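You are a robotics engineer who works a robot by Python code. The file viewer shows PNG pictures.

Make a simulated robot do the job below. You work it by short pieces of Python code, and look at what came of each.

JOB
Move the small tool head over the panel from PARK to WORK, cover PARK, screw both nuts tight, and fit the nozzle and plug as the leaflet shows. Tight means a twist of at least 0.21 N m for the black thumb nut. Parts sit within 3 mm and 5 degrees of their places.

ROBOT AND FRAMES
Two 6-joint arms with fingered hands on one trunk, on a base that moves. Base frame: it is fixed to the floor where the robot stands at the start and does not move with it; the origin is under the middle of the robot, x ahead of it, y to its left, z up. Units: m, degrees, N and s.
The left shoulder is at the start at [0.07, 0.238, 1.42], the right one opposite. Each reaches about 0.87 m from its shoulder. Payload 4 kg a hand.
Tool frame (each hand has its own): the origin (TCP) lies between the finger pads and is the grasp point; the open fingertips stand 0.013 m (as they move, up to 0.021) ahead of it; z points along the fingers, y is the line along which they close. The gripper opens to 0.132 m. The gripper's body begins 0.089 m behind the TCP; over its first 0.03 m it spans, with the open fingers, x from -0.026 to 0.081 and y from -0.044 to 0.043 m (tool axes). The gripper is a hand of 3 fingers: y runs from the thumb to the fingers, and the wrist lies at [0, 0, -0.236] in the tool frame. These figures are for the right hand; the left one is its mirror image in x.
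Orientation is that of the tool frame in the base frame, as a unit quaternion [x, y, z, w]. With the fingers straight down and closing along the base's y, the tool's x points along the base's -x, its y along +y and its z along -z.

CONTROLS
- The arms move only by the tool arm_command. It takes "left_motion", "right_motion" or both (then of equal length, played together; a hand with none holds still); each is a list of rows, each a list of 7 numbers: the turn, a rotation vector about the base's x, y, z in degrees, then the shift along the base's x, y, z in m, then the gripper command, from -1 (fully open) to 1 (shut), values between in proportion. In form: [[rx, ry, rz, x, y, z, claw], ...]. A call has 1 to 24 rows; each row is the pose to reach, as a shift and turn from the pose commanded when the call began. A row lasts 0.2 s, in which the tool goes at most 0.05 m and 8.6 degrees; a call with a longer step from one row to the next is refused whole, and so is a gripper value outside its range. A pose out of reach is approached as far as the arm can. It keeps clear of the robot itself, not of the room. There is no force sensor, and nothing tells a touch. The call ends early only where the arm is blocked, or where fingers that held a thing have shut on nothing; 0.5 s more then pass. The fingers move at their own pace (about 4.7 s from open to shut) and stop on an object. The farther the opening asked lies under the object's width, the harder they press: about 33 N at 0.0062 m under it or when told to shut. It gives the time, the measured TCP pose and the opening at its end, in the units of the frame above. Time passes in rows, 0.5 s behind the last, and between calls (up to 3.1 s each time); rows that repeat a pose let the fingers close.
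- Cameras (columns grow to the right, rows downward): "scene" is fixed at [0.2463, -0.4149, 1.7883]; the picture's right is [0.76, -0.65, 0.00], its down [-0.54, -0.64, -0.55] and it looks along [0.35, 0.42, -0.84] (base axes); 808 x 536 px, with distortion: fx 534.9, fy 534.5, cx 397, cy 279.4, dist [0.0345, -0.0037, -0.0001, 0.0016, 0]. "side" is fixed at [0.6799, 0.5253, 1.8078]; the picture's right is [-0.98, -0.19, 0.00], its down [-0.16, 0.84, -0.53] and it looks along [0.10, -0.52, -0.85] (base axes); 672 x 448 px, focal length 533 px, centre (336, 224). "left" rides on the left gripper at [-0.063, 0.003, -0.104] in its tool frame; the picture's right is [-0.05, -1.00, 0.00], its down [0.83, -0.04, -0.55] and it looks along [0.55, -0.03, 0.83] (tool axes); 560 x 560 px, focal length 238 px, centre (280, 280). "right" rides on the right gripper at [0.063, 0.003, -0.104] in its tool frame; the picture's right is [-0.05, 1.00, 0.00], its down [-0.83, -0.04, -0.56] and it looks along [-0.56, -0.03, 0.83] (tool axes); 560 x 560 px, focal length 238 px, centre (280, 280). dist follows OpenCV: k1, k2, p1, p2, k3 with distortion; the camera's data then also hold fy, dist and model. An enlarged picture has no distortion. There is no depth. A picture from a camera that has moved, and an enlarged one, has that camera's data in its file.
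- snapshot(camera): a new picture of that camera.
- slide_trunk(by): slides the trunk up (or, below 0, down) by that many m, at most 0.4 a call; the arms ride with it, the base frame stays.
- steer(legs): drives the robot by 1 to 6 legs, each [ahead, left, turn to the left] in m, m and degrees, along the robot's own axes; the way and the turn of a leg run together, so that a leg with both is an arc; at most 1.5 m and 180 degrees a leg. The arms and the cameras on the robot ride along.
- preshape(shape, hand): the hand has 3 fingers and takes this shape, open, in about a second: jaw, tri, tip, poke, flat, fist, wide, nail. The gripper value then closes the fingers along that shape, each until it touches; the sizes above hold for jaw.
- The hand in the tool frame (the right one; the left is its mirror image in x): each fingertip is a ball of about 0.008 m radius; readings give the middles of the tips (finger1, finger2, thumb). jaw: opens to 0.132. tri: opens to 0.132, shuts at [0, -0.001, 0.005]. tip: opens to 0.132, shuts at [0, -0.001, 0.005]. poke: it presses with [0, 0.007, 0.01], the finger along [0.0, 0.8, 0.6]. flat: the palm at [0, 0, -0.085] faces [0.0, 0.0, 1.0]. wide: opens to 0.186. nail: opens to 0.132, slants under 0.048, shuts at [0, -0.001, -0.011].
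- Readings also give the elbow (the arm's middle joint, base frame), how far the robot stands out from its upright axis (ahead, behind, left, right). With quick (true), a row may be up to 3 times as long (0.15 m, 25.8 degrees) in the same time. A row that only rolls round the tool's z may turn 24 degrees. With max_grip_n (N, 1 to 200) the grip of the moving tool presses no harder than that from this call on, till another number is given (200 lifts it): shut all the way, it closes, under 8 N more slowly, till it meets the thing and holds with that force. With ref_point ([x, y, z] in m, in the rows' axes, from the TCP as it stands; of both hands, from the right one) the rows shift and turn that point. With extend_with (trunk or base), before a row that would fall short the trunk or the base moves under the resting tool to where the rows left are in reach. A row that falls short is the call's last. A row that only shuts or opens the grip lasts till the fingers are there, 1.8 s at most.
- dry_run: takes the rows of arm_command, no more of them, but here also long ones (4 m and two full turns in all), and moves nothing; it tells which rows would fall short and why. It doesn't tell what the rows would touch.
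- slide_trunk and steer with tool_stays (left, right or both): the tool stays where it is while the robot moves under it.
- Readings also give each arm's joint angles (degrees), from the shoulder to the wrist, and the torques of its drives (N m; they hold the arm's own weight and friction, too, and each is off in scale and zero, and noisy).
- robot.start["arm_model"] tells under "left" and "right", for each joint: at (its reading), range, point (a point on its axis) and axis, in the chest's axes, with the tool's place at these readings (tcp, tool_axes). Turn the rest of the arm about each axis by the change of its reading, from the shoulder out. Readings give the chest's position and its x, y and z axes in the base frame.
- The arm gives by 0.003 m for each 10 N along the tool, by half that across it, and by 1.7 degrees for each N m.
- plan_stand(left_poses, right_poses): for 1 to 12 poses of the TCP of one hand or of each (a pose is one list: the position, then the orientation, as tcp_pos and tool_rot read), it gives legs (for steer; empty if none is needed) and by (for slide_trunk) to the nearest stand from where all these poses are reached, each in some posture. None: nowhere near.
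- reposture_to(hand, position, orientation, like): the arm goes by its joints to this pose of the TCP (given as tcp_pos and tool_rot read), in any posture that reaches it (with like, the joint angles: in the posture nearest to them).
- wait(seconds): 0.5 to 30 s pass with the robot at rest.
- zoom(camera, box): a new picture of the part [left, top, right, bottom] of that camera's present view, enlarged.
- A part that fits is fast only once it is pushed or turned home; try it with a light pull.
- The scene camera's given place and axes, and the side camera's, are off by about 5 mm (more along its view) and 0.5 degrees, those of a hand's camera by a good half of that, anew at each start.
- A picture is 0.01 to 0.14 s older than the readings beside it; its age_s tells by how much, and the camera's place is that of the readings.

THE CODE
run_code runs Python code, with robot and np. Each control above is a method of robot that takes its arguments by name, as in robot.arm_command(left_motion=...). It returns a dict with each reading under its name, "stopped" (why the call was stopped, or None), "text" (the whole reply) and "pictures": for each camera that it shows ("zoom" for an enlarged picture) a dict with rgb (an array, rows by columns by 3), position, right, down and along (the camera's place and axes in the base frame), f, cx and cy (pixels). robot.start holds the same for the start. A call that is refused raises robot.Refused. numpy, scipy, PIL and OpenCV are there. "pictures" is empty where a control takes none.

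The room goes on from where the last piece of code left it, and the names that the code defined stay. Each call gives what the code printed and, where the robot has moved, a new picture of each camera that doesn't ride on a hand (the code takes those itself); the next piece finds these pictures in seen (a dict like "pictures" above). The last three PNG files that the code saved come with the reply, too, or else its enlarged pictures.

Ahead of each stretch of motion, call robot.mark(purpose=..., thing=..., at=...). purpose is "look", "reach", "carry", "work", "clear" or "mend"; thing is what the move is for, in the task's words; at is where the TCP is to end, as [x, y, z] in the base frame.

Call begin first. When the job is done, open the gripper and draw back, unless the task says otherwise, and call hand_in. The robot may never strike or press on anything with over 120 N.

Request:
begin()

```text
The code runs in /workdir/runs/start0.
clock: 0.0
left_tcp_pos: [0.5373, 0.2989, 0.9859]
left_tool_rot: [0.0, 1.0, 0.0, -0.001]
left_gripper_width: 0.1322
left_shape: jaw
left_fingertips: [[-0.0115, 0.0733, 0.0038], [0.0124, 0.0731, 0.0054], [0.0001, -0.0758, 0.0047]]
left_joint angles: [24.4, 9.3, 0.0, 85.7, 9.0, -110.0, 89.3]
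left_joint torques: [9.77, 2.89, 0.01, 4.34, -0.03, 0.02, -0.04]
left_elbow: [0.2278, 0.2892, 1.1436]
right_tcp_pos: [0.4786, -0.2057, 0.9869]
right_tool_rot: [0.001, 1.0, 0.0, -0.001]
right_gripper_width: 0.1322
right_shape: jaw
right_fingertips: [[0.0121, 0.0741, 0.0047], [-0.0125, 0.0741, 0.0044], [0.0004, -0.0755, 0.0044]]
right_joint angles: [14.1, -6.1, 0.0, 100.9, -6.6, -114.9, -91.3]
right_joint torques: [10.39, -1.82, 0.04, 5.69, 0.02, 0.09, 0.0]
right_elbow: [0.1749, -0.2011, 1.1184]
trunk travel left (down, up): [-0.865, 0.075]
robot x, y, heading: [0.0002, -0.0006, -0.0]
stands out: [0.624, 0.235, 0.382, 0.298]
chest position: [0.0038, -0.0001, 1.4209]
chest axes: [[1.0, 0.0, -0.0026], [0.0, 1.0, -0.0003], [0.0026, 0.0003, 1.0]]
at 0 s; pictures: scene, side
```

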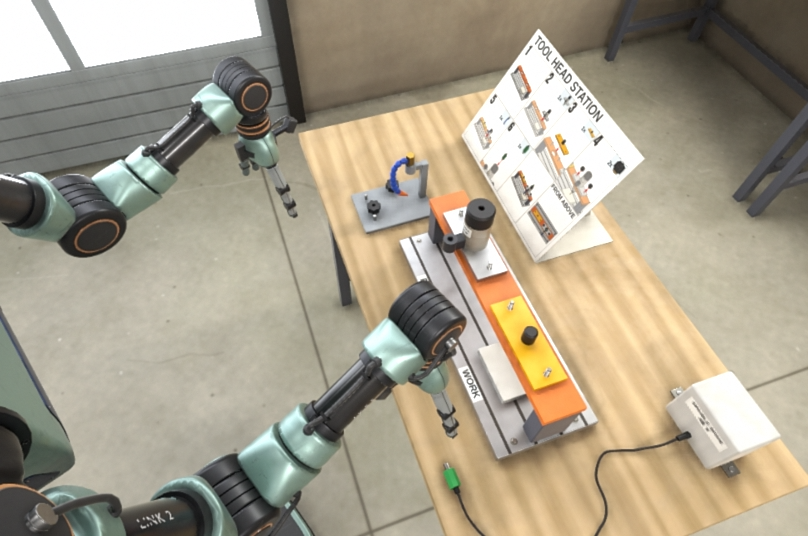

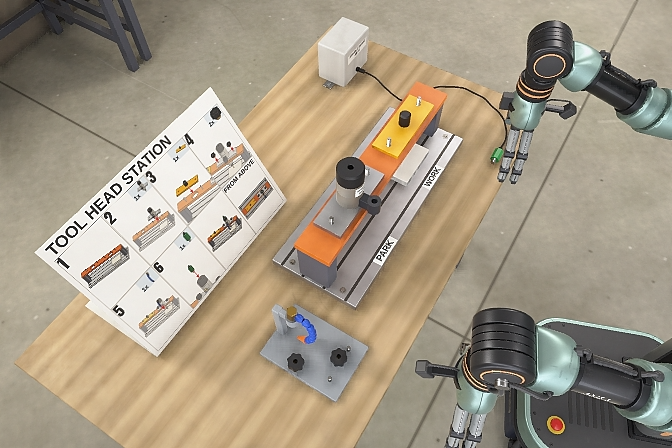

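```python
from PIL import Image
import json
def save(p,name,scale=1):
    im=Image.fromarray(p['rgb'].astype('uint8'))
    if scale!=1: im=im.resize((int(im.width*scale),int(im.height*scale)),Image.LANCZOS)
    im.save(name)
def Z(cam,box,name=None):
    r=robot.zoom(camera=cam,box=box); p=r['pictures']['zoom']
    if name: save(p,name)
    return p
p=Z('side',[20,80,300,360],'a.png'); print(p['rgb'].shape, {k:v for k,v in p.items() if k!='rgb'})
p=Z('scene',[440,20,680,270],'b.png')
print(robot.start.keys()); print(robot.start['arm_model'])
```

```text
(448, 672, 3) {'position': array([0.6799, 0.5253, 1.8078]), 'right': array([-0.9825, -0.1863,  0.    ]), 'down': array([-0.1585,  0.8358, -0.5257]), 'along': array([ 0.0979, -0.5165, -0.8507]), 'f': 852.1, 'cx': 537.6, 'cy': 230.4, 'age_s': 0.097}
dict_keys(['stopped', 'text', 'clock', 'left_tcp_pos', 'left_tool_rot', 'left_gripper_width', 'left_shape', 'left_fingertips', 'left_joint angles', 'left_joint torques', 'left_elbow', 'right_tcp_pos', 'right_tool_rot', 'right_gripper_width', 'right_shape', 'right_fingertips', 'right_joint angles', 'right_joint torques', 'right_elbow', 'trunk travel left (down, up)', 'robot x, y, heading', 'stands out', 'chest position', 'chest axes', 'pictures', 'arm_model'])
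{'left': {'at': [24.35, 9.28, 0.0, 85.69, 9.0, -110.01, 89.28], 'range': [[-66.0, 170.0], [-23.0, 147.0], [0.0, 0.0], [2.0, 144.0], [-164.0, 164.0], [-115.0, 115.0], [-172.0, 172.0]], 'point': [[0.0663, 0.1674, 0.0007], [0.0663, 0.2372, 0.0007], [0.1057, 0.2527, -0.0857], [0.2248, 0.289, -0.2747], [0.3296, 0.295, -0.2675], [0.5309, 0.2976, -0.1933], [0.5311, 0.2976, -0.2483]], 'axis': [[0.0, -1.0, -0.0003], [0.91, -0.0001, 0.4147], [0.0, 0.0, 0.0], [0.0669, -0.9869, -0.1471], [-0.9382, -0.012, -0.346], [0.0129, -0.9999, -0.0003], [-0.0041, -0.0003, 1.0]], 'slides': [False, False, False, False, False, False, False], 'tcp': [0.5318, 0.2977, -0.4297], 'tool_axes': [[-1.0, -0.0004, -0.0041], [-0.0004, 1.0, 0.0003], [0.0041, 0.0003, -1.0]]}, 'right': {'at': [14.13, -6.14, 0.0, 100.93, -6.56, -114.9, -91.27], 'range': [[-66.0, 170.0], [-23.0, 147.0], [0.0, 0.0], [2.0, 144.0], [-164.0, 164.0], [-115.0, 115.0], [-172.0, 172.0]], 'point': [[0.0663, -0.1684, 0.0006], [0.0663, -0.2382, 0.0005], [0.0899, -0.2278, -0.0921], [0.1739, -0.2038, -0.3009], [0.278, -0.2027, -0.285], [0.4721, -0.2071, -0.1939], [0.4724, -0.207, -0.2489]], 'axis': [[0.0, -1.0, -0.0003], [-0.9691, 0.0001, -0.2466], [0.0, 0.0, 0.0], [0.0264, -0.9942, -0.104], [0.9051, -0.0204, 0.4247], [-0.0223, -0.9998, -0.0006], [0.0041, 0.0005, -1.0]], 'slides': [False, False, False, False, False, False, False], 'tcp': [0.4731, -0.2069, -0.4302], 'tool_axes': [[-1.0, 0.0001, -0.0041], [0.0001, 1.0, 0.0005], [0.0041, 0.0005, -1.0]]}}
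at 0 s; pictures: a.png, b.png
```

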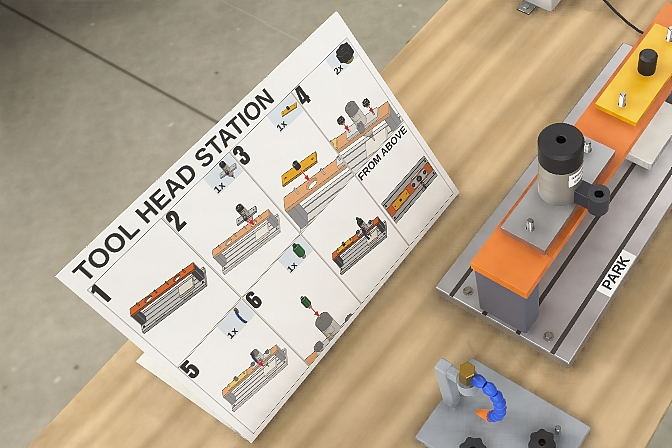

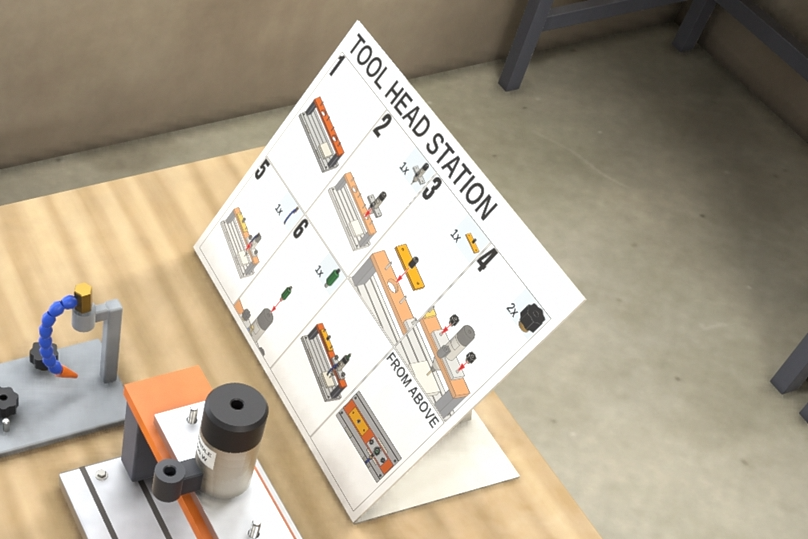

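```python
import cv2
def proj(p,X):
    X=np.asarray(X,float); d=X-p['position']
    z=d@p['along']
    return np.stack([p['cx']+p['f']*(d@p['right'])/z, p['cy']+p['f']*(d@p['down'])/z],-1)
def ray(p,uv):
    d=p['along']+p['right']*(uv[0]-p['cx'])/p['f']+p['down']*(uv[1]-p['cy'])/p['f']
    return np.array(p['position']),d/np.linalg.norm(d)
def onz(p,uv,z):
    o,d=ray(p,uv); return o+d*(z-o[2])/d[2]
def tri(*obs):
    A=np.zeros((3,3));b=np.zeros(3);rs=[]
    for p,uv in obs:
        o,d=ray(p,uv);M=np.eye(3)-np.outer(d,d);A+=M;b+=M@o;rs.append((o,M))
    X=np.linalg.solve(A,b)
    return X,[round(float(np.linalg.norm(M@(X-o))),4) for o,M in rs]
np.set_printoptions(precision=4,suppress=True,linewidth=150)
pa=Z('side',[20,80,300,360]); pb=Z('scene',[440,20,680,270])
TL=tri((pa,(55,275)),(pb,(358,20)));TR=tri((pa,(336,12)),(pb,(585,298)));BR=tri((pa,(459,195)),(pb,(356,520)));BL=tri((pa,(249,442)),(pb,(193,249)))
print(TL,TR,BR,BL)
def rect(cam,O,U,V,W,H,ts):
    g=np.stack(np.meshgrid((np.arange(W)+.5)/W,(np.arange(H)+.5)/H),-1)
    X=O+g[...,:1]*U+g[...,1:]*V
    base=robot.start['pictures'][cam]; uv=proj(base,X)
    out=np.zeros((H,W,3),np.uint8)
    h,w=base['rgb'].shape[:2]; tw,th=w/ts,h/ts
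    x0,y0=uv.reshape(-1,2).min(0)-6; x1,y1=uv.reshape(-1,2).max(0)+6
    for x in np.arange(x0,x1,tw*.9):
        for y in np.arange(y0,y1,th*.9):
            xx=min(max(x,0),w-tw);yy=min(max(y,0),h-th)
            p=Z(cam,[xx,yy,xx+tw,yy+th]); q=proj(p,X).astype('float32')
            hh,ww=p['rgb'].shape[:2]
            m=(q[...,0]>2)&(q[...,0]<ww-3)&(q[...,1]>2)&(q[...,1]<hh-3)
            out[m]=cv2.remap(p['rgb'].astype('uint8'),q[...,0],q[...,1],cv2.INTER_CUBIC)[m]
    return out
O=TL[0];U=TR[0]-O;V=BL[0]-O
L1=rect('side',O,U,V,1600,1100,6); Image.fromarray(L1).save('a.png')
L2=rect('scene',O,U,V,1600,1100,6); Image.fromarray(L2).save('b.png')
```

```text
(array([1.1986, 0.2304, 1.1013]), [0.0009, 0.0009]) (array([ 1.0476, -0.156 ,  1.0966]), [0.0008, 0.0008]) (array([ 0.9082, -0.0989,  0.8395]), [0.0004, 0.0004]) (array([1.0598, 0.286 , 0.8436]), [0.0047, 0.0047])
at 0 s; pictures: a.png, b.png
```

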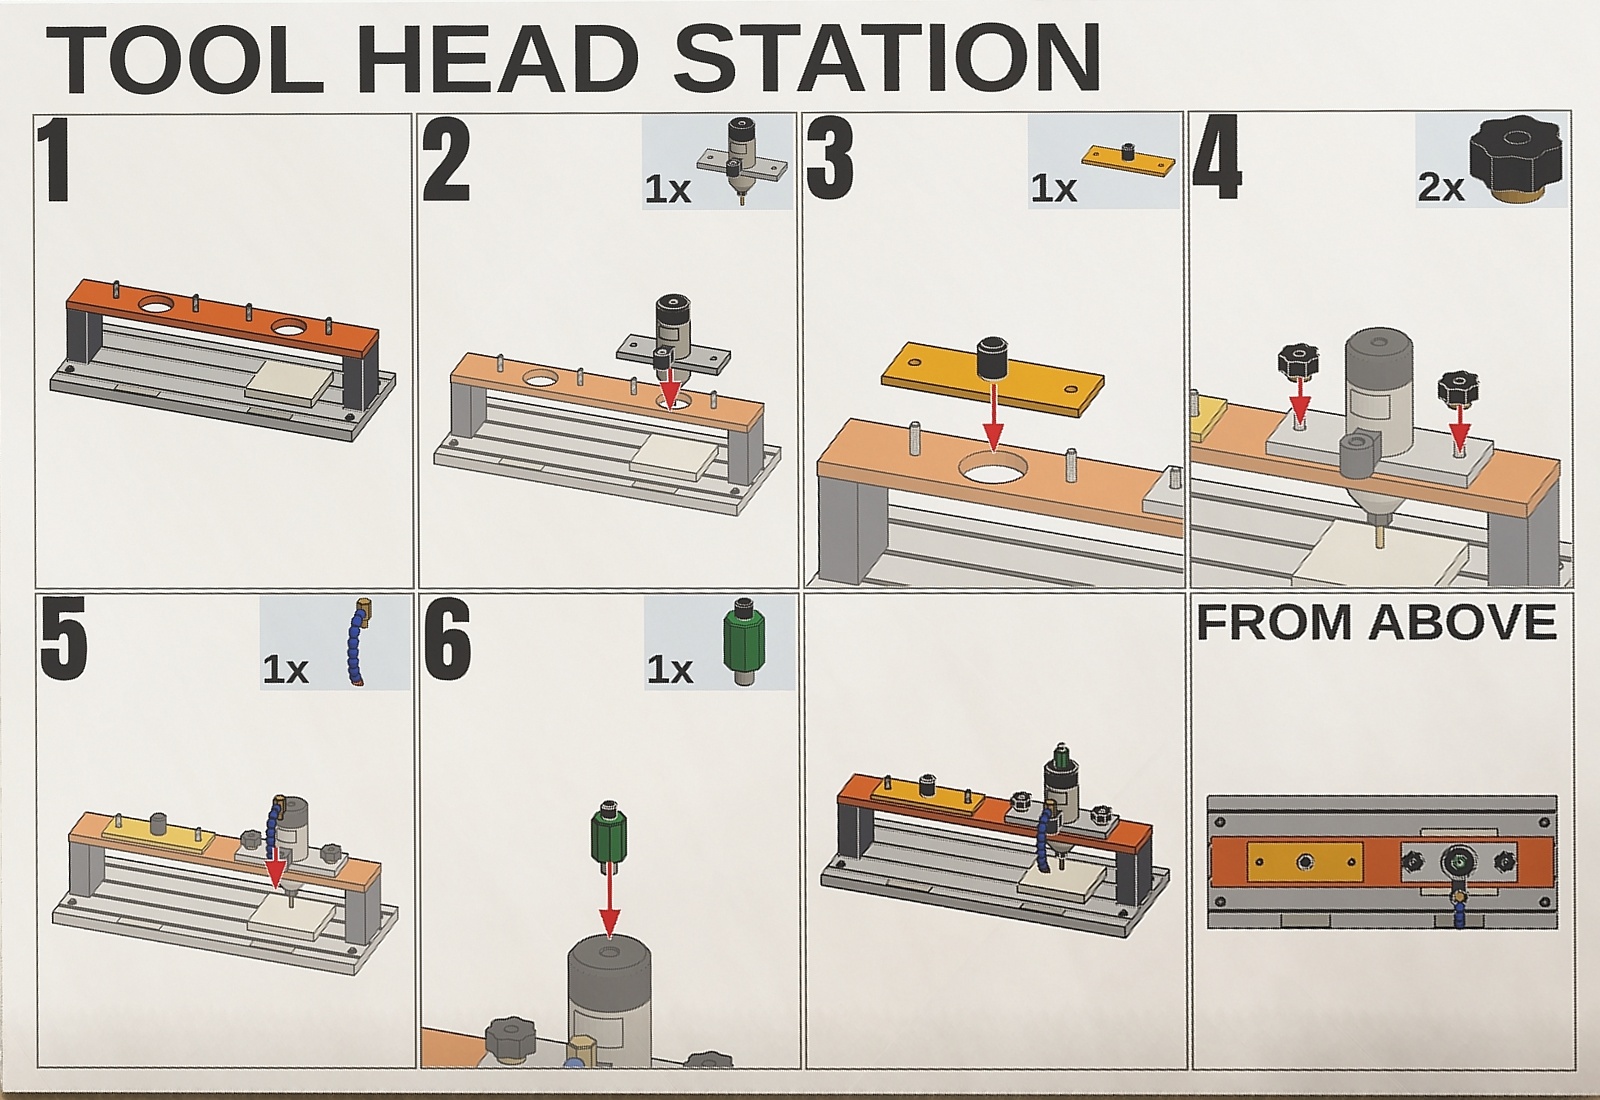

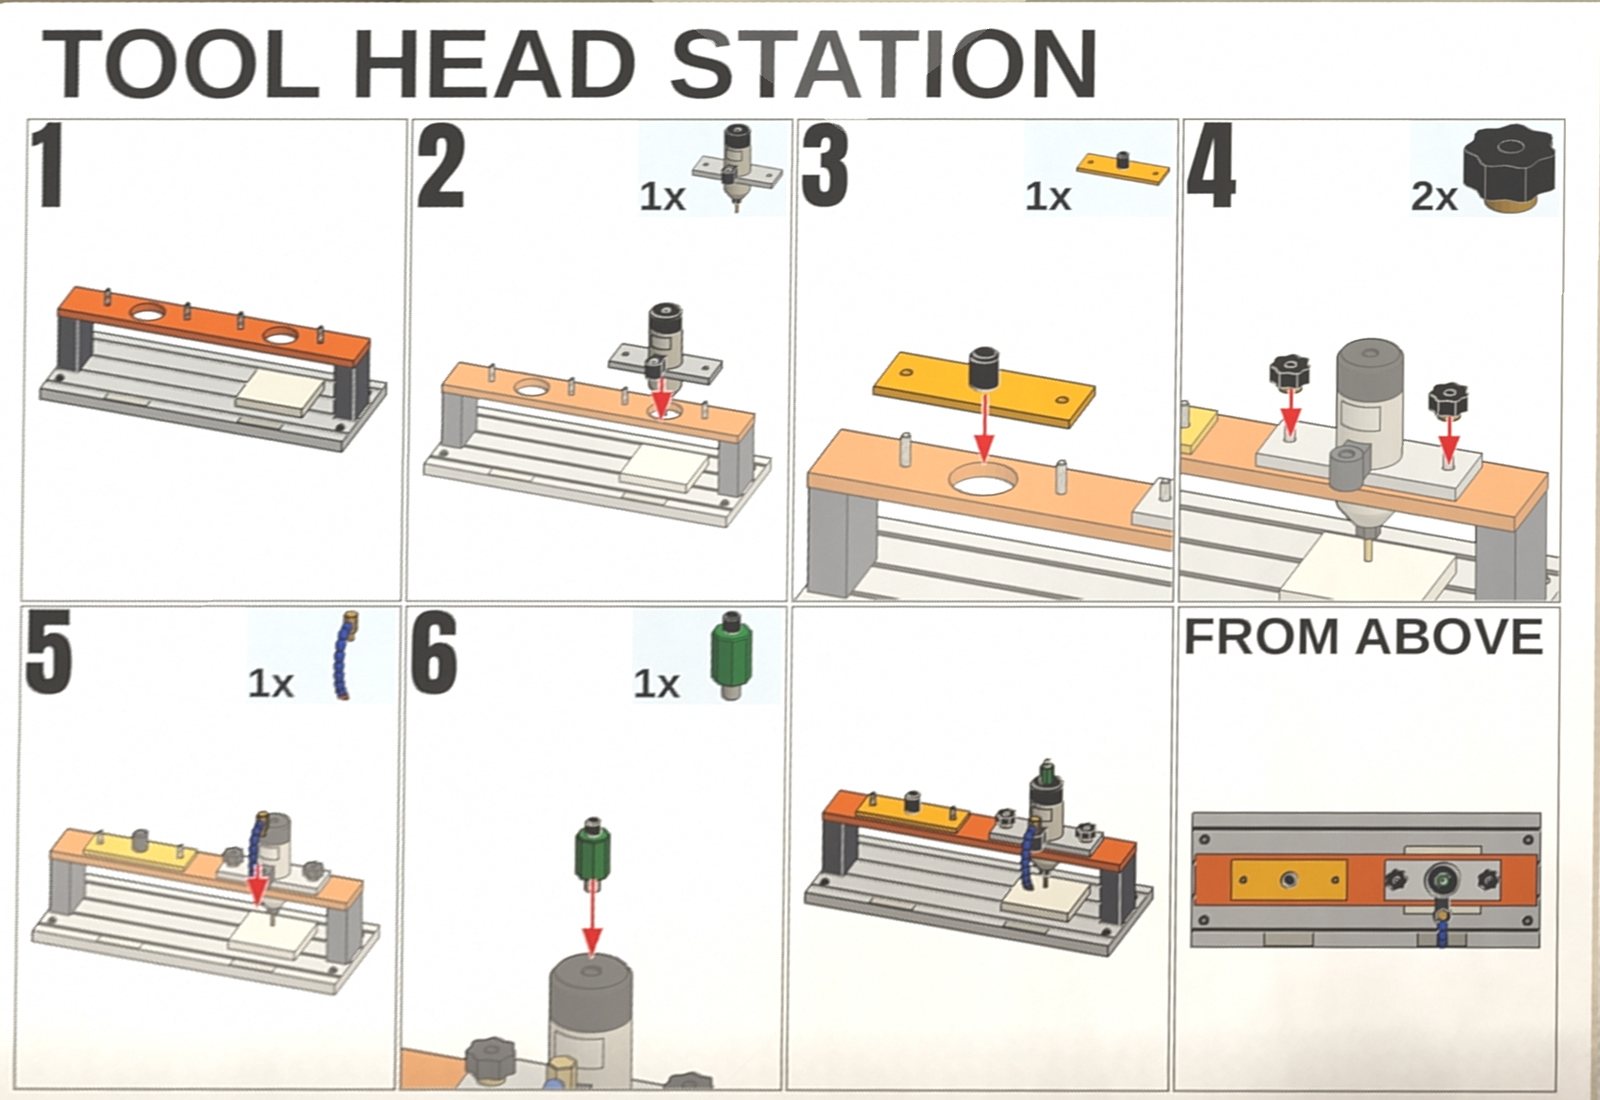

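```python
def ZC(cam,X,fac=6,name=None):
    base=robot.start['pictures'][cam]; h,w=base['rgb'].shape[:2]
    if len(X)==3:
        uv=proj(base,X)
        if cam=='scene':
            r2=((uv[0]-397)**2+(uv[1]-279.4)**2)/534.9**2
            uv=np.array([397,279.4])+(uv-[397,279.4])*(1+.0345*r2)
    else: uv=X
    tw,th=w/fac,h/fac
    x=min(max(uv[0]-tw/2,0),w-tw);y=min(max(uv[1]-th/2,0),h-th)
    return Z(cam,[float(x),float(y),float(x+tw),float(y+th)],name)
def pair(ps,name,scale=1):
    H=max(p['rgb'].shape[0] for p in ps)
    im=np.concatenate([np.pad(p['rgb'],((0,H-p['rgb'].shape[0]),(0,0),(0,0))) for p in ps],1)
    save({'rgb':im},name,scale)
h1=ZC('scene',(470,240),5);h2=ZC('side',(348,200),5); pair([h1,h2],'a.png')
c1=ZC('scene',(527,342),5);c2=ZC('side',(403,126),5); pair([c1,c2],'b.png')
t1=ZC('scene',(393,192),6);t2=ZC('side',(312,348),4); pair([t1,t2],'c.png')
```

```text
at 0 s; pictures: a.png, b.png, c.png
```

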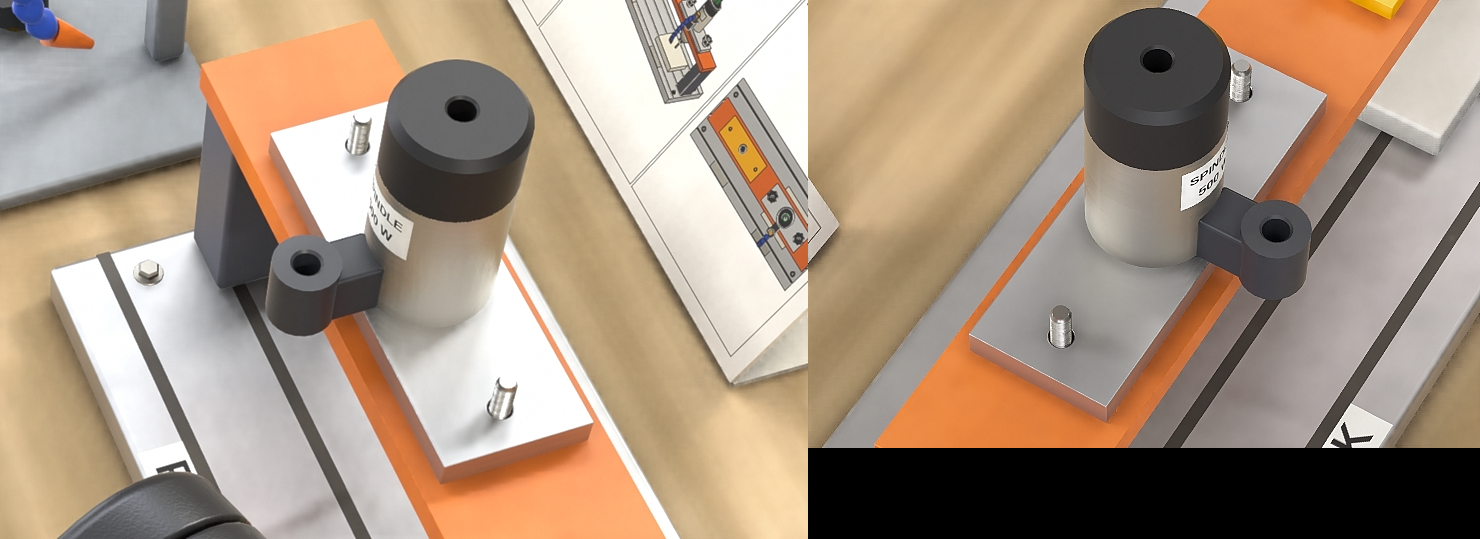

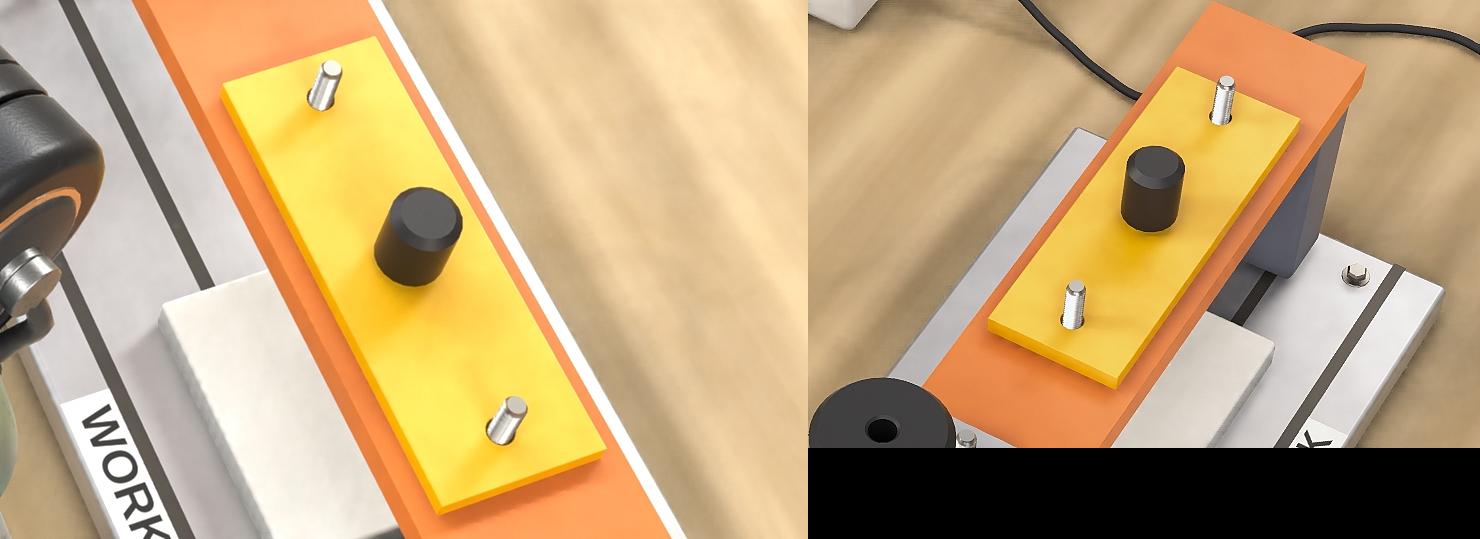

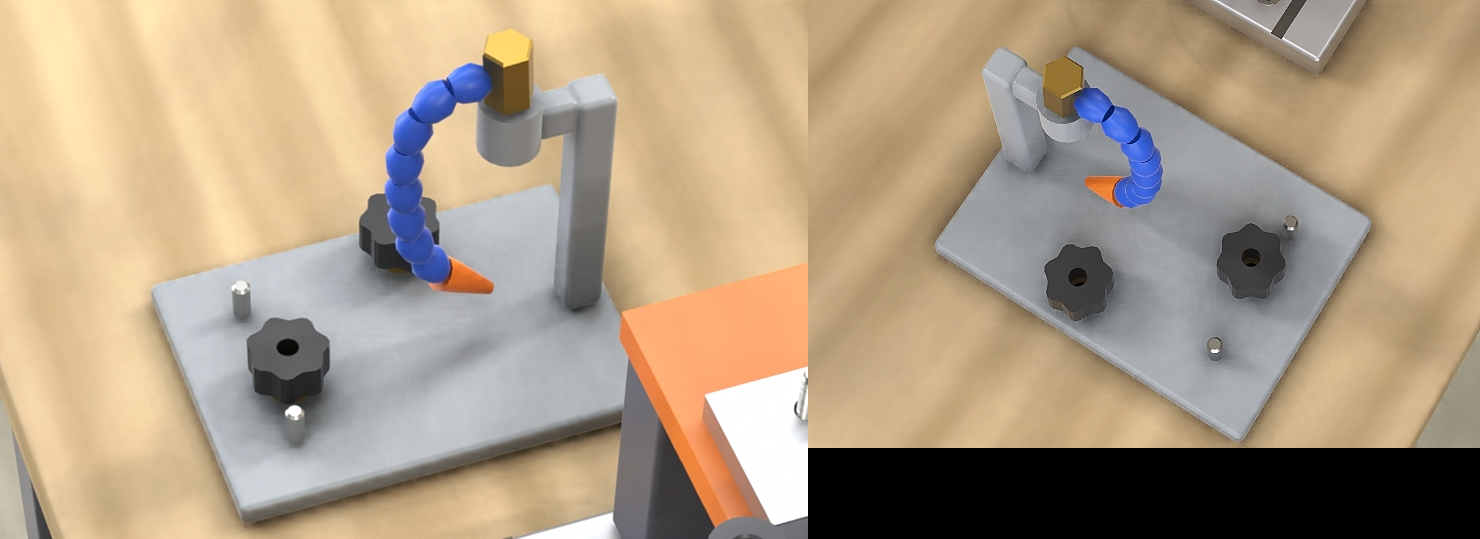

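```python
def T2(p1,a,p2,b,name=''):
    X,e=tri((p1,a),(p2,(b[0]-808,b[1]))); print(name,X,e); return X
M={}
M['htop']=T2(h1,(460.5,108.5),h2,(1157,60),'head top')
M['hsock']=T2(h1,(306,263),h2,(1276.5,229.5),'nozzle socket')
M['s1']=T2(h1,(361,120),h2,(1061,312),'stud1 top')
M['s2']=T2(h1,(507,385),h2,(1242,66),'stud2 top')
M['s3']=T2(c1,(331,68),c2,(1076,287),'stud3 top')
M['s4']=T2(c1,(516,405),c2,(1226.5,81),'stud4 top')
T2(h1,(357.5,149),h2,(1061,338),'s1 base');T2(h1,(500.5,410),h2,(1240,93),'s2 base')
T2(c1,(321,101),c2,(1072,321),'s3 base');T2(c1,(501,433),c2,(1221,117),'s4 base')
M['knob']=T2(c1,(426,213),c2,(1156,164),'knob top')
T2(c1,(221,84),c2,(1117,377),'cover c');T2(c1,(376,36),c2,(988,320),'cover c');T2(c1,(606,449),c2,(1177,67),'cover c');T2(c1,(442,504),c2,(1300,119),'cover c')
T2(h1,(271,132),h2,(1107,404),'plate c');T2(h1,(445,467),h2,(1327,96),'plate c')
T2(h1,(201,66),h2,(1113,454),'-')
M['nutA']=T2(t1,(288,347),t2,(1251,258),'nutA top')
M['noz']=T2(t1,(508,46),t2,(1063,73),'nozzle top')
T2(t1,(492,288),t2,(1087,183),'nozzle tip')
T2(t1,(240.5,286),t2,(1215.5,343),'pin');T2(t1,(294.5,411),t2,(1291,221),'pin')
T2(t1,(152,288),t2,(1240,440),'tray c');T2(t1,(245,512),t2,(1371,219),'tray c');T2(t1,(553,185),t2,(935,245),'tray c')
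print(onz(t2,(1078-808,277),M['nutA'][2]))
g1=ZC('scene',(452,480),6);g2=ZC('side',(497,150),6); pair([g1,g2],'a.png')
pair([robot.snapshot(camera='left')['pictures']['left'],robot.snapshot(camera='right')['pictures']['right']],'b.png',1.4)
pair([Z('scene',[400,300,808,536]),Z('side',[300,0,580,190])],'c.png')
```

```text
head top [ 0.7598 -0.0379  1.0737] [0.0015, 0.0015]
nozzle socket [ 0.7108 -0.0197  1.0087] [0.0018, 0.0018]
stud1 top [0.7819 0.0228 0.9974] [0.0022, 0.0022]
stud2 top [ 0.7355 -0.1004  0.9962] [0.0019, 0.0019]
stud3 top [ 0.7047 -0.1817  0.9967] [0.0017, 0.0017]
stud4 top [ 0.6579 -0.3053  0.9968] [0.0017, 0.0017]
s1 base [0.7821 0.0228 0.9798] [0.002, 0.002]
s2 base [ 0.7356 -0.1001  0.9798] [0.0017, 0.0017]
s3 base [ 0.7046 -0.1824  0.9752] [0.0017, 0.0017]
s4 base [ 0.6575 -0.3056  0.9756] [0.0016, 0.0016]
knob top [ 0.6814 -0.2429  1.0075] [0.0016, 0.0016]
cover c [ 0.6826 -0.1556  0.9767] [0.0022, 0.0022]
cover c [ 0.7384 -0.1766  0.9755] [0.0013, 0.0013]
cover c [ 0.6792 -0.3312  0.9757] [0.0017, 0.0017]
cover c [ 0.6243 -0.3097  0.9765] [0.0016, 0.0016]
plate c [0.7602 0.0491 0.9831] [0.002, 0.002]
plate c [ 0.7022 -0.1048  0.98  ] [0.0016, 0.0016]
- [0.7515 0.08   1.0019] [0.0033, 0.0033]
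nutA top [0.728  0.2313 0.8708] [0.0032, 0.0032]
nozzle top [0.8122 0.2067 0.9891] [0.0026, 0.0026]
nozzle tip [0.8093 0.2087 0.8645] [0.0027, 0.0027]
pin [0.7363 0.2703 0.8659] [0.0035, 0.0035]
pin [0.7134 0.2093 0.8649] [0.0034, 0.0034]
tray c [0.7187 0.3051 0.848 ] [0.0035, 0.0035]
tray c [0.6777 0.1954 0.8469] [0.0034, 0.0034]
tray c [0.8736 0.2452 0.8486] [0.0027, 0.0027]
[0.8051 0.2527 0.8708]
at 0 s; pictures: a.png, b.png, c.png
```

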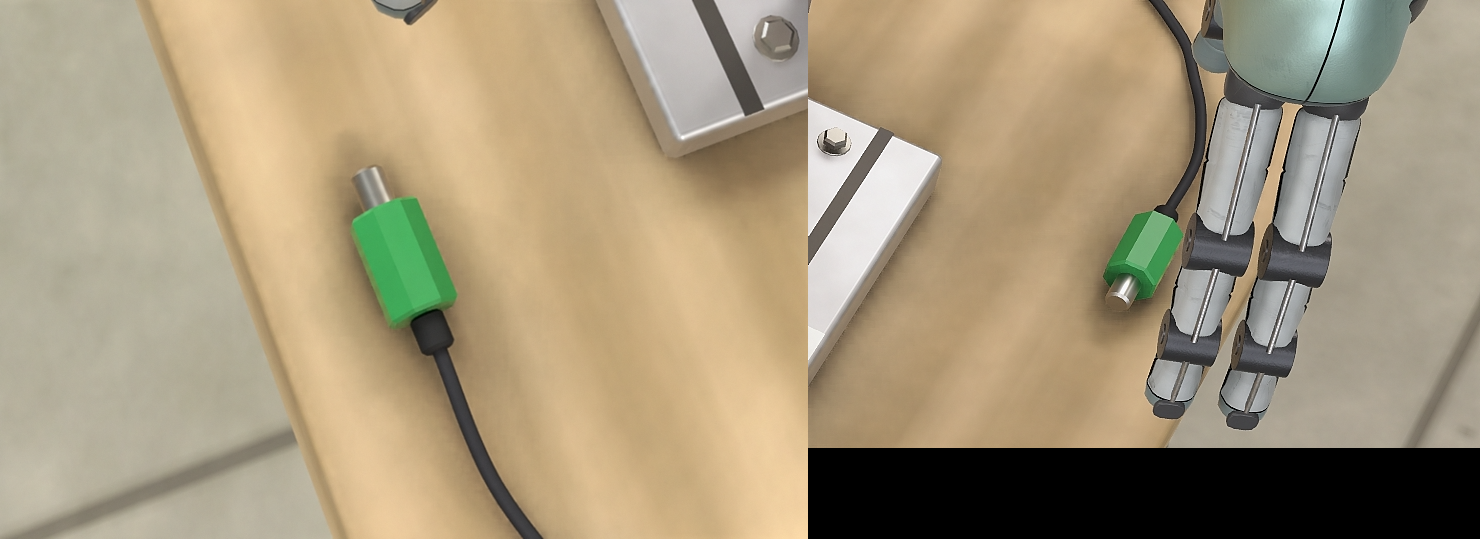

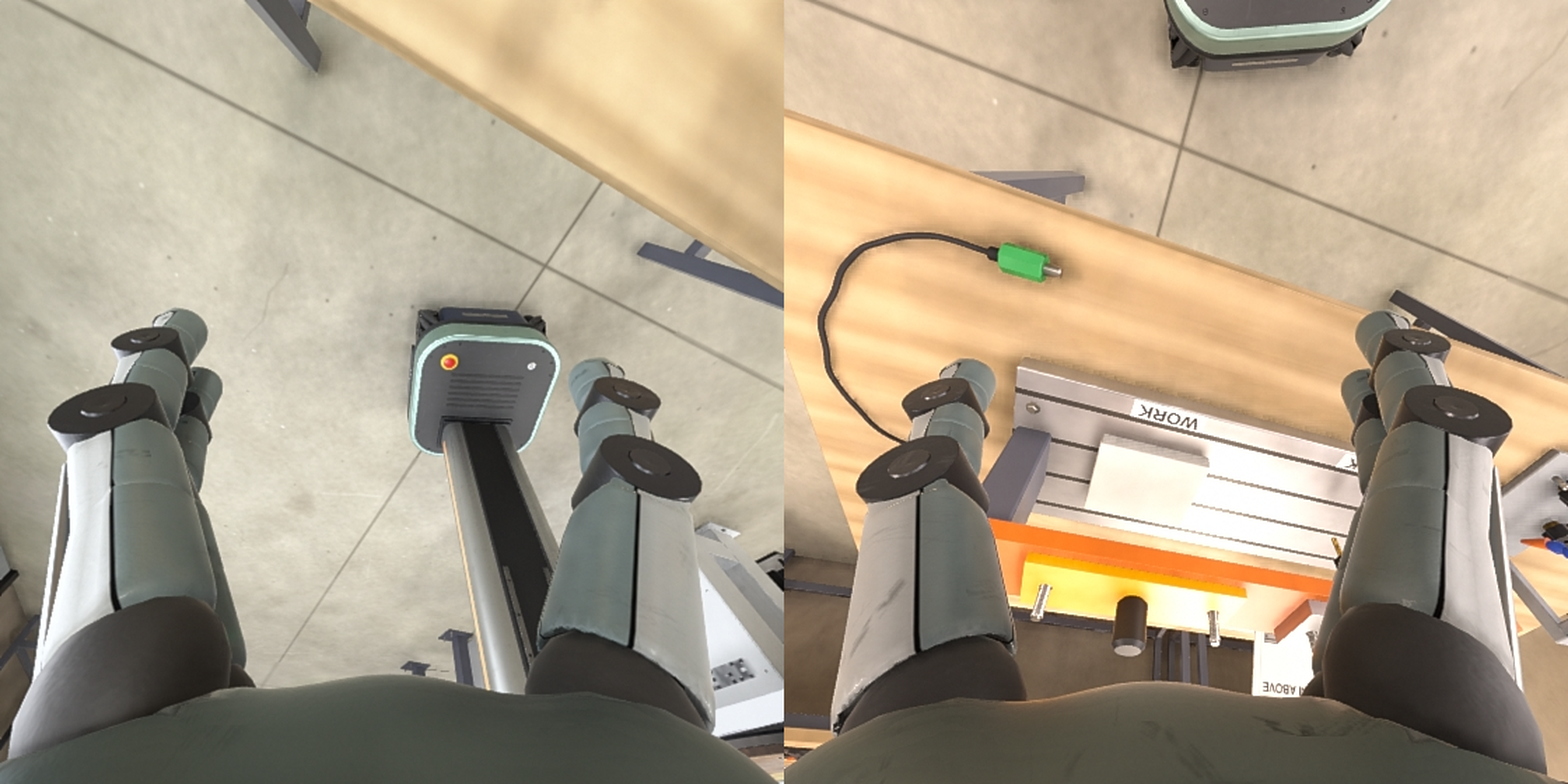

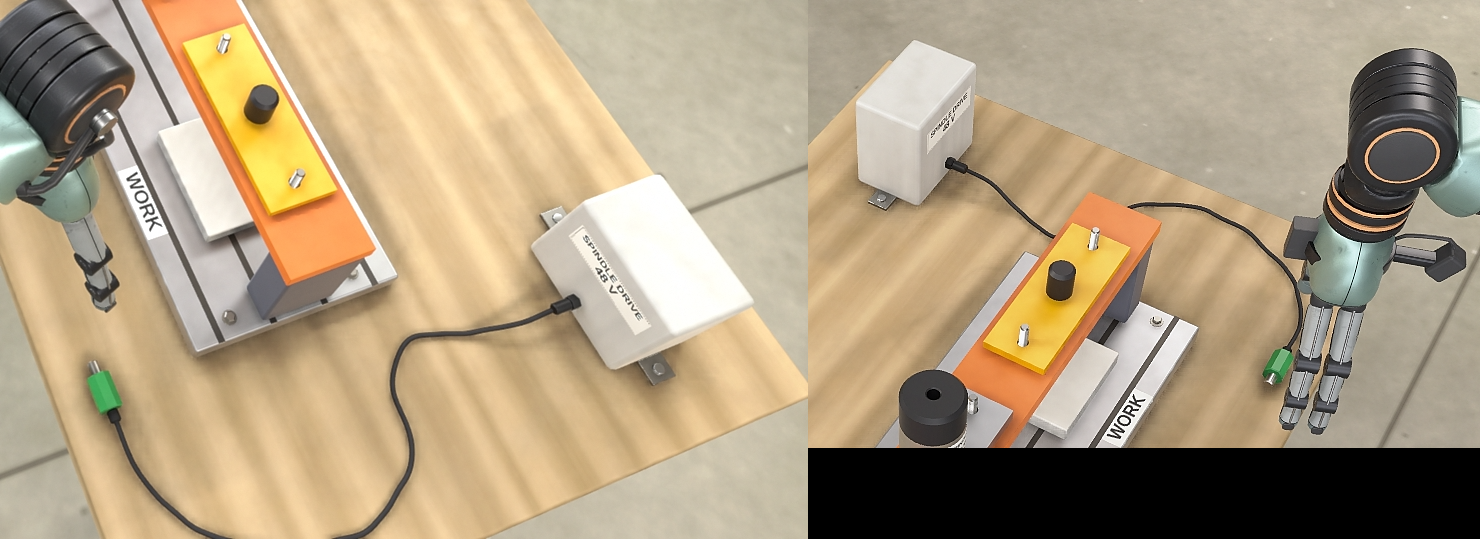

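```python
from scipy.spatial.transform import Rotation as Rot, Slerp
from scipy.optimize import least_squares
AM=robot.start['arm_model']
def fk(h,q):
    m=AM[h];R=np.eye(3);t=np.zeros(3);pts=[]
    for i in range(7):
        a=np.array(m['axis'][i]);p=np.array(m['point'][i]);pts.append(R@p+t)
        if i==2: continue
        Ri=Rot.from_rotvec(a/np.linalg.norm(a)*np.radians(q[i]-m['at'][i])).as_matrix()
        t=R@(p-Ri@p)+t;R=R@Ri
    return R@np.array(m['tcp'])+t,R@np.array(m['tool_axes']).T,pts
IDX=[0,1,3,4,5,6]
def ik(h,P,R,q0=None):
    m=AM[h];rg=np.array(m['range'])[IDX];q0=np.array(m['at'] if q0 is None else q0,float)
    def f(x):
        q=np.zeros(7);q[IDX]=x;p,r,_=fk(h,q)
        return np.r_[(p-P),.2*Rot.from_matrix(r@R.T).as_rotvec()]
    s=least_squares(f,np.clip(q0[IDX],rg[:,0]+.01,rg[:,1]-.01),bounds=(rg[:,0],rg[:,1]),x_scale=50,max_nfev=40)
    q=np.zeros(7);q[IDX]=s.x;return q,np.linalg.norm(s.fun)
def Rz(a): return Rot.from_euler('z',a,degrees=True).as_matrix()
R0=np.diag([-1.,1,-1])
def Rd(yaw): return Rz(yaw)@R0
import time;t=time.time()
for z in [0.865,1.0,1.06,1.185]:
    print('z',z)
    for x in [.4,.45,.5,.55,.6,.65]:
        s=''
        for y in [0.02,.05,.08,.11,.14,.2,.3,.4,.5,.6,.7]:
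            q,e=ik('left',np.array([x,y,z-1.49]),Rd(0))
            s+=(' %4d/%4d'%(q[1],q[5]) if e<1e-3 else '     .    ')
        print(x,s)
print(time.time()-t)
pr=robot.snapshot(camera='right')['pictures']['right']
print({k:v for k,v in pr.items() if k!='rgb'})
for uv in [(784,110),(1160,237),(1568,365)]: print(onz(pr,((uv[0]-784)/1.4,uv[1]/1.4),.84))
print('base front',onz(pr,((1270-784)/1.4,68/1.4),.1),'foot',onz(pr,((1083-784)/1.4,183/1.4),.02),onz(pr,((1392-784)/1.4,295/1.4),.02))
zb=Z('right',[340,340,480,480],'a.png')
```

```text
z 0.865
0.4      .         .      -21/ -78  -18/ -79  -14/ -80   -5/ -82    9/ -82   22/ -77   32/ -71   36/ -63     .    
0.45      .      -22/ -75  -19/ -77  -15/ -78  -12/ -79   -4/ -81    8/ -80   19/ -76   28/ -70     .         .    
0.5   -21/ -68  -19/ -71  -16/ -73  -13/ -74  -10/ -76   -4/ -77    6/ -77   17/ -73   24/ -57     .         .    
0.55      .         .         .      -11/ -64   -9/ -67   -3/ -69    6/ -69     .         .         .         .    
0.6      .         .         .         .         .         .         .         .         .         .         .    
0.65      .         .         .         .         .         .         .         .         .         .         .    
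z 1.0
0.4      .         .         .         .      -21/-103   -8/-106   14/-105   34/ -96   47/ -86   52/ -81   50/ -77
0.45      .         .         .      -22/-101  -17/-103   -7/-105   11/-104   28/ -98   39/ -91   44/ -85     .    
0.5      .         .      -22/ -98  -18/ -99  -14/-101   -5/-103    9/-102   23/ -97   33/ -91   38/ -82     .    
0.55      .      -22/ -92  -19/ -94  -15/ -96  -12/ -97   -4/ -98    8/ -98   19/ -94   28/ -87     .         .    
0.6   -20/ -80  -18/ -84  -16/ -87  -13/ -89  -10/ -90   -4/ -92    6/ -91   16/ -86     .         .         .    
0.65      .         .         .         .         .       -3/ -75    5/ -71     .         .         .         .    
z 1.06
0.4      .         .         .         .         .         .         .       41/-102   57/ -89   61/ -84   57/ -85
0.45      .         .         .         .      -20/-112     .       13/-114   32/-106   45/ -97   50/ -92   48/ -83
0.5      .         .         .      -21/-109  -16/-110   -6/-113   10/-112   26/-106   37/ -99   42/ -92     .    
0.55      .         .      -21/-104  -17/-105  -13/-107   -5/-108    8/-108   21/-104   30/ -97   35/ -83     .    
0.6   -22/ -93  -20/ -96  -17/ -98  -14/ -99  -11/-101   -4/-102    7/-102   18/ -97   26/ -88     .         .    
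0.65      .         .      -14/ -83  -12/ -87   -9/ -90   -3/ -92    6/ -91   15/ -82     .         .         .    
z 1.185
0.4      .         .         .         .         .         .         .       55/-112   90/ -78     .       69/ -97
0.45      .         .         .         .         .         .         .         .       55/-110   60/-105   56/-102
0.5      .         .         .         .         .         .         .         .         .       48/-108   47/ -91
0.55      .         .         .         .         .         .         .         .       35/-114   40/-104     .    
0.6      .      -22/-114     .         .         .         .         .         .       29/-108     .         .    
0.65   -21/-100  -18/-103  -16/-106  -13/-108  -10/-109   -4/-111    6/-111   16/-106     .         .         .    
3.691309928894043
{'position': array([ 0.4152, -0.2038,  1.0913]), 'right': array([ 0.0518,  0.9986, -0.0019]), 'down': array([ 0.831 , -0.0421,  0.5547]), 'along': array([ 0.5539, -0.0302, -0.832 ]), 'f': 238.3, 'cx': 280.0, 'cy': 280.0, 'age_s': 0.087}
[ 0.3747 -0.4298  0.84  ]
[ 0.4533 -0.2173  0.84  ]
[0.5717 0.1239 0.84  ]
base front [0.2428 0.0073 0.1   ] foot [ 0.4323 -0.4602  0.02  ] [0.7877 0.4733 0.02  ]
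at 0 s; pictures: a.png
```

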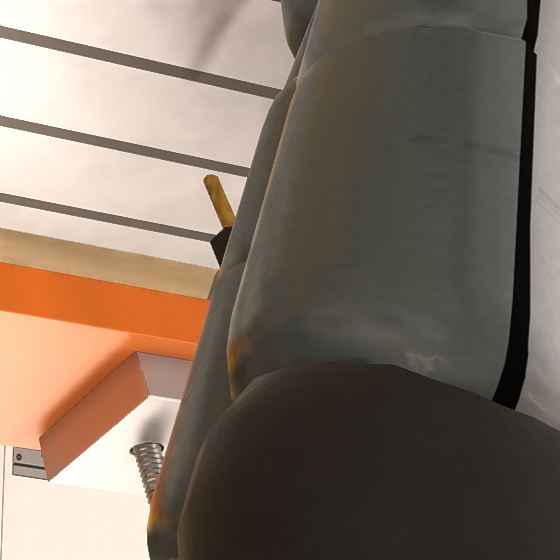

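```python
def on_axis(p,uv,xy):
    o,d=ray(p,uv); t=((np.array(xy[:2])-o[:2])@d[:2])/(d[:2]@d[:2]); return o+t*d
PARK=(M['s1']+M['s2'])/2; WORK=(M['s3']+M['s4'])/2
print('bit',on_axis(zb,(211,178),PARK),PARK)
S=robot.start
def pose(h,s=None):
    s=s or S
    return np.array(s[h+'_tcp_pos']),Rot.from_quat(s[h+'_tool_rot']).as_matrix()
def tips(h,s=None):
    s=s or S; P,R=pose(h,s); return P+np.array(s[h+'_fingertips'])@R.T
def draw(p,pts,r=None,col=(255,0,0)):
    q=dict(p);im=np.ascontiguousarray(p['rgb'].astype('uint8')).copy()
    for X in np.atleast_2d(pts):
        uv=proj(p,X);c=(int(round(uv[0]*16)),int(round(uv[1]*16)))
        if abs(uv).max()>5000: continue
        cv2.circle(im,c,20,col,-1,cv2.LINE_AA,4)
        if r: cv2.circle(im,c,int(16*p['f']*r/((X-p['position'])@p['along'])),col,1,cv2.LINE_AA,4)
    q['rgb']=im;return q
def ZH(h,X,fac=4):
    b=robot.snapshot(camera=h)['pictures'][h]; uv=proj(b,X) if len(X)==3 else X; w=560/fac
    x=min(max(uv[0]-w/2,0),560-w);y=min(max(uv[1]-w/2,0),560-w)
    return Z(h,[float(x),float(y),float(x+w),float(y+w)])
tr=tips('right');tl=tips('left')
f1=ZC('scene',tr[2]);f2=ZC('side',tr[0]);f3=ZC('scene',tl[2]);f4=ZC('side',tl[2])
pair([draw(f1,tr,.008),draw(f2,tr,.008)],'a.png');pair([draw(f3,tl,.008),draw(f4,tl,.008)],'b.png')
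k=[ZH('right',tr[2],5),ZH('right',tr[:2].mean(0),5),ZH('left',tl[:2].mean(0),5),ZH('left',tl[2],5)]
pair([draw(k[0],tr,.008),draw(k[1],tr,.008),draw(k[2],tl,.008),draw(k[3],tl,.008)],'c.png',.8)
```

```text
bit [ 0.7627 -0.0476  0.874 ] [ 0.7587 -0.0388  0.9968]
at 0 s; pictures: a.png, b.png, c.png
```

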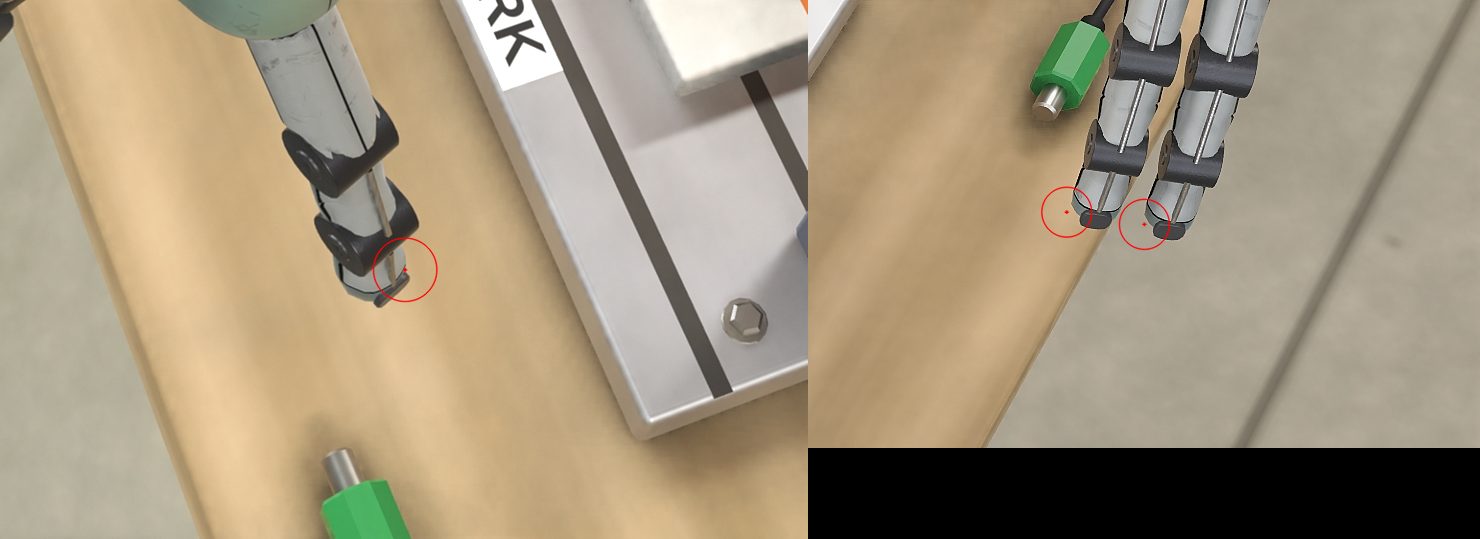

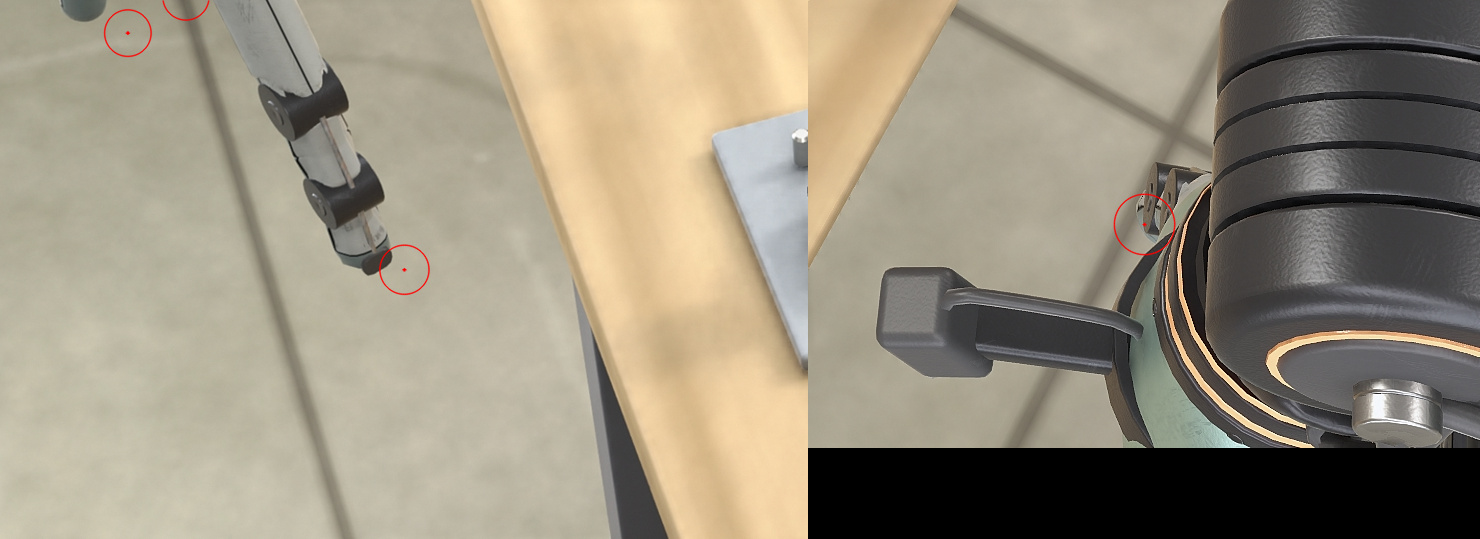

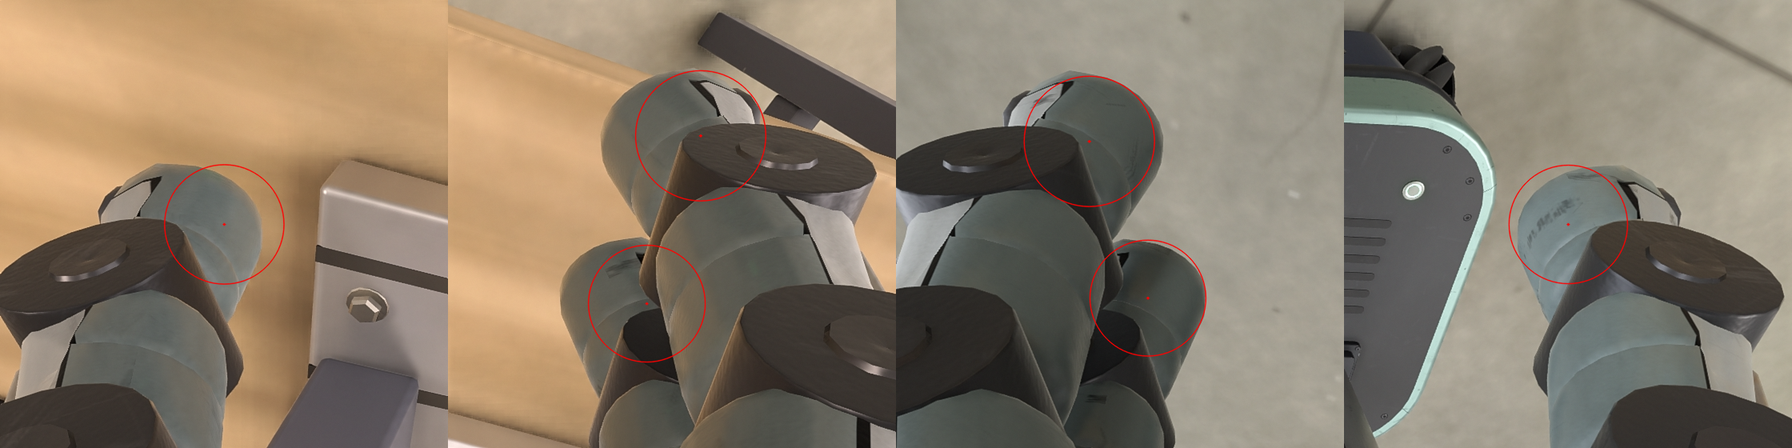

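```python
r1=ZH('right',M['knob']+[0,0,-.02],3); r2=ZH('right',(172,187),6); r3=ZH('right',(535,365),5)
pair([r1,r2,r3],'a.png')
n1=ZC('scene',(514,441));n2=ZC('side',(445,135)); pair([n1,n2],'b.png')
n3=ZC('scene',(419,240));n4=ZC('side',(342,290)); pair([n3,n4],'c.png')
```

```text
at 0 s; pictures: a.png, b.png, c.png
```

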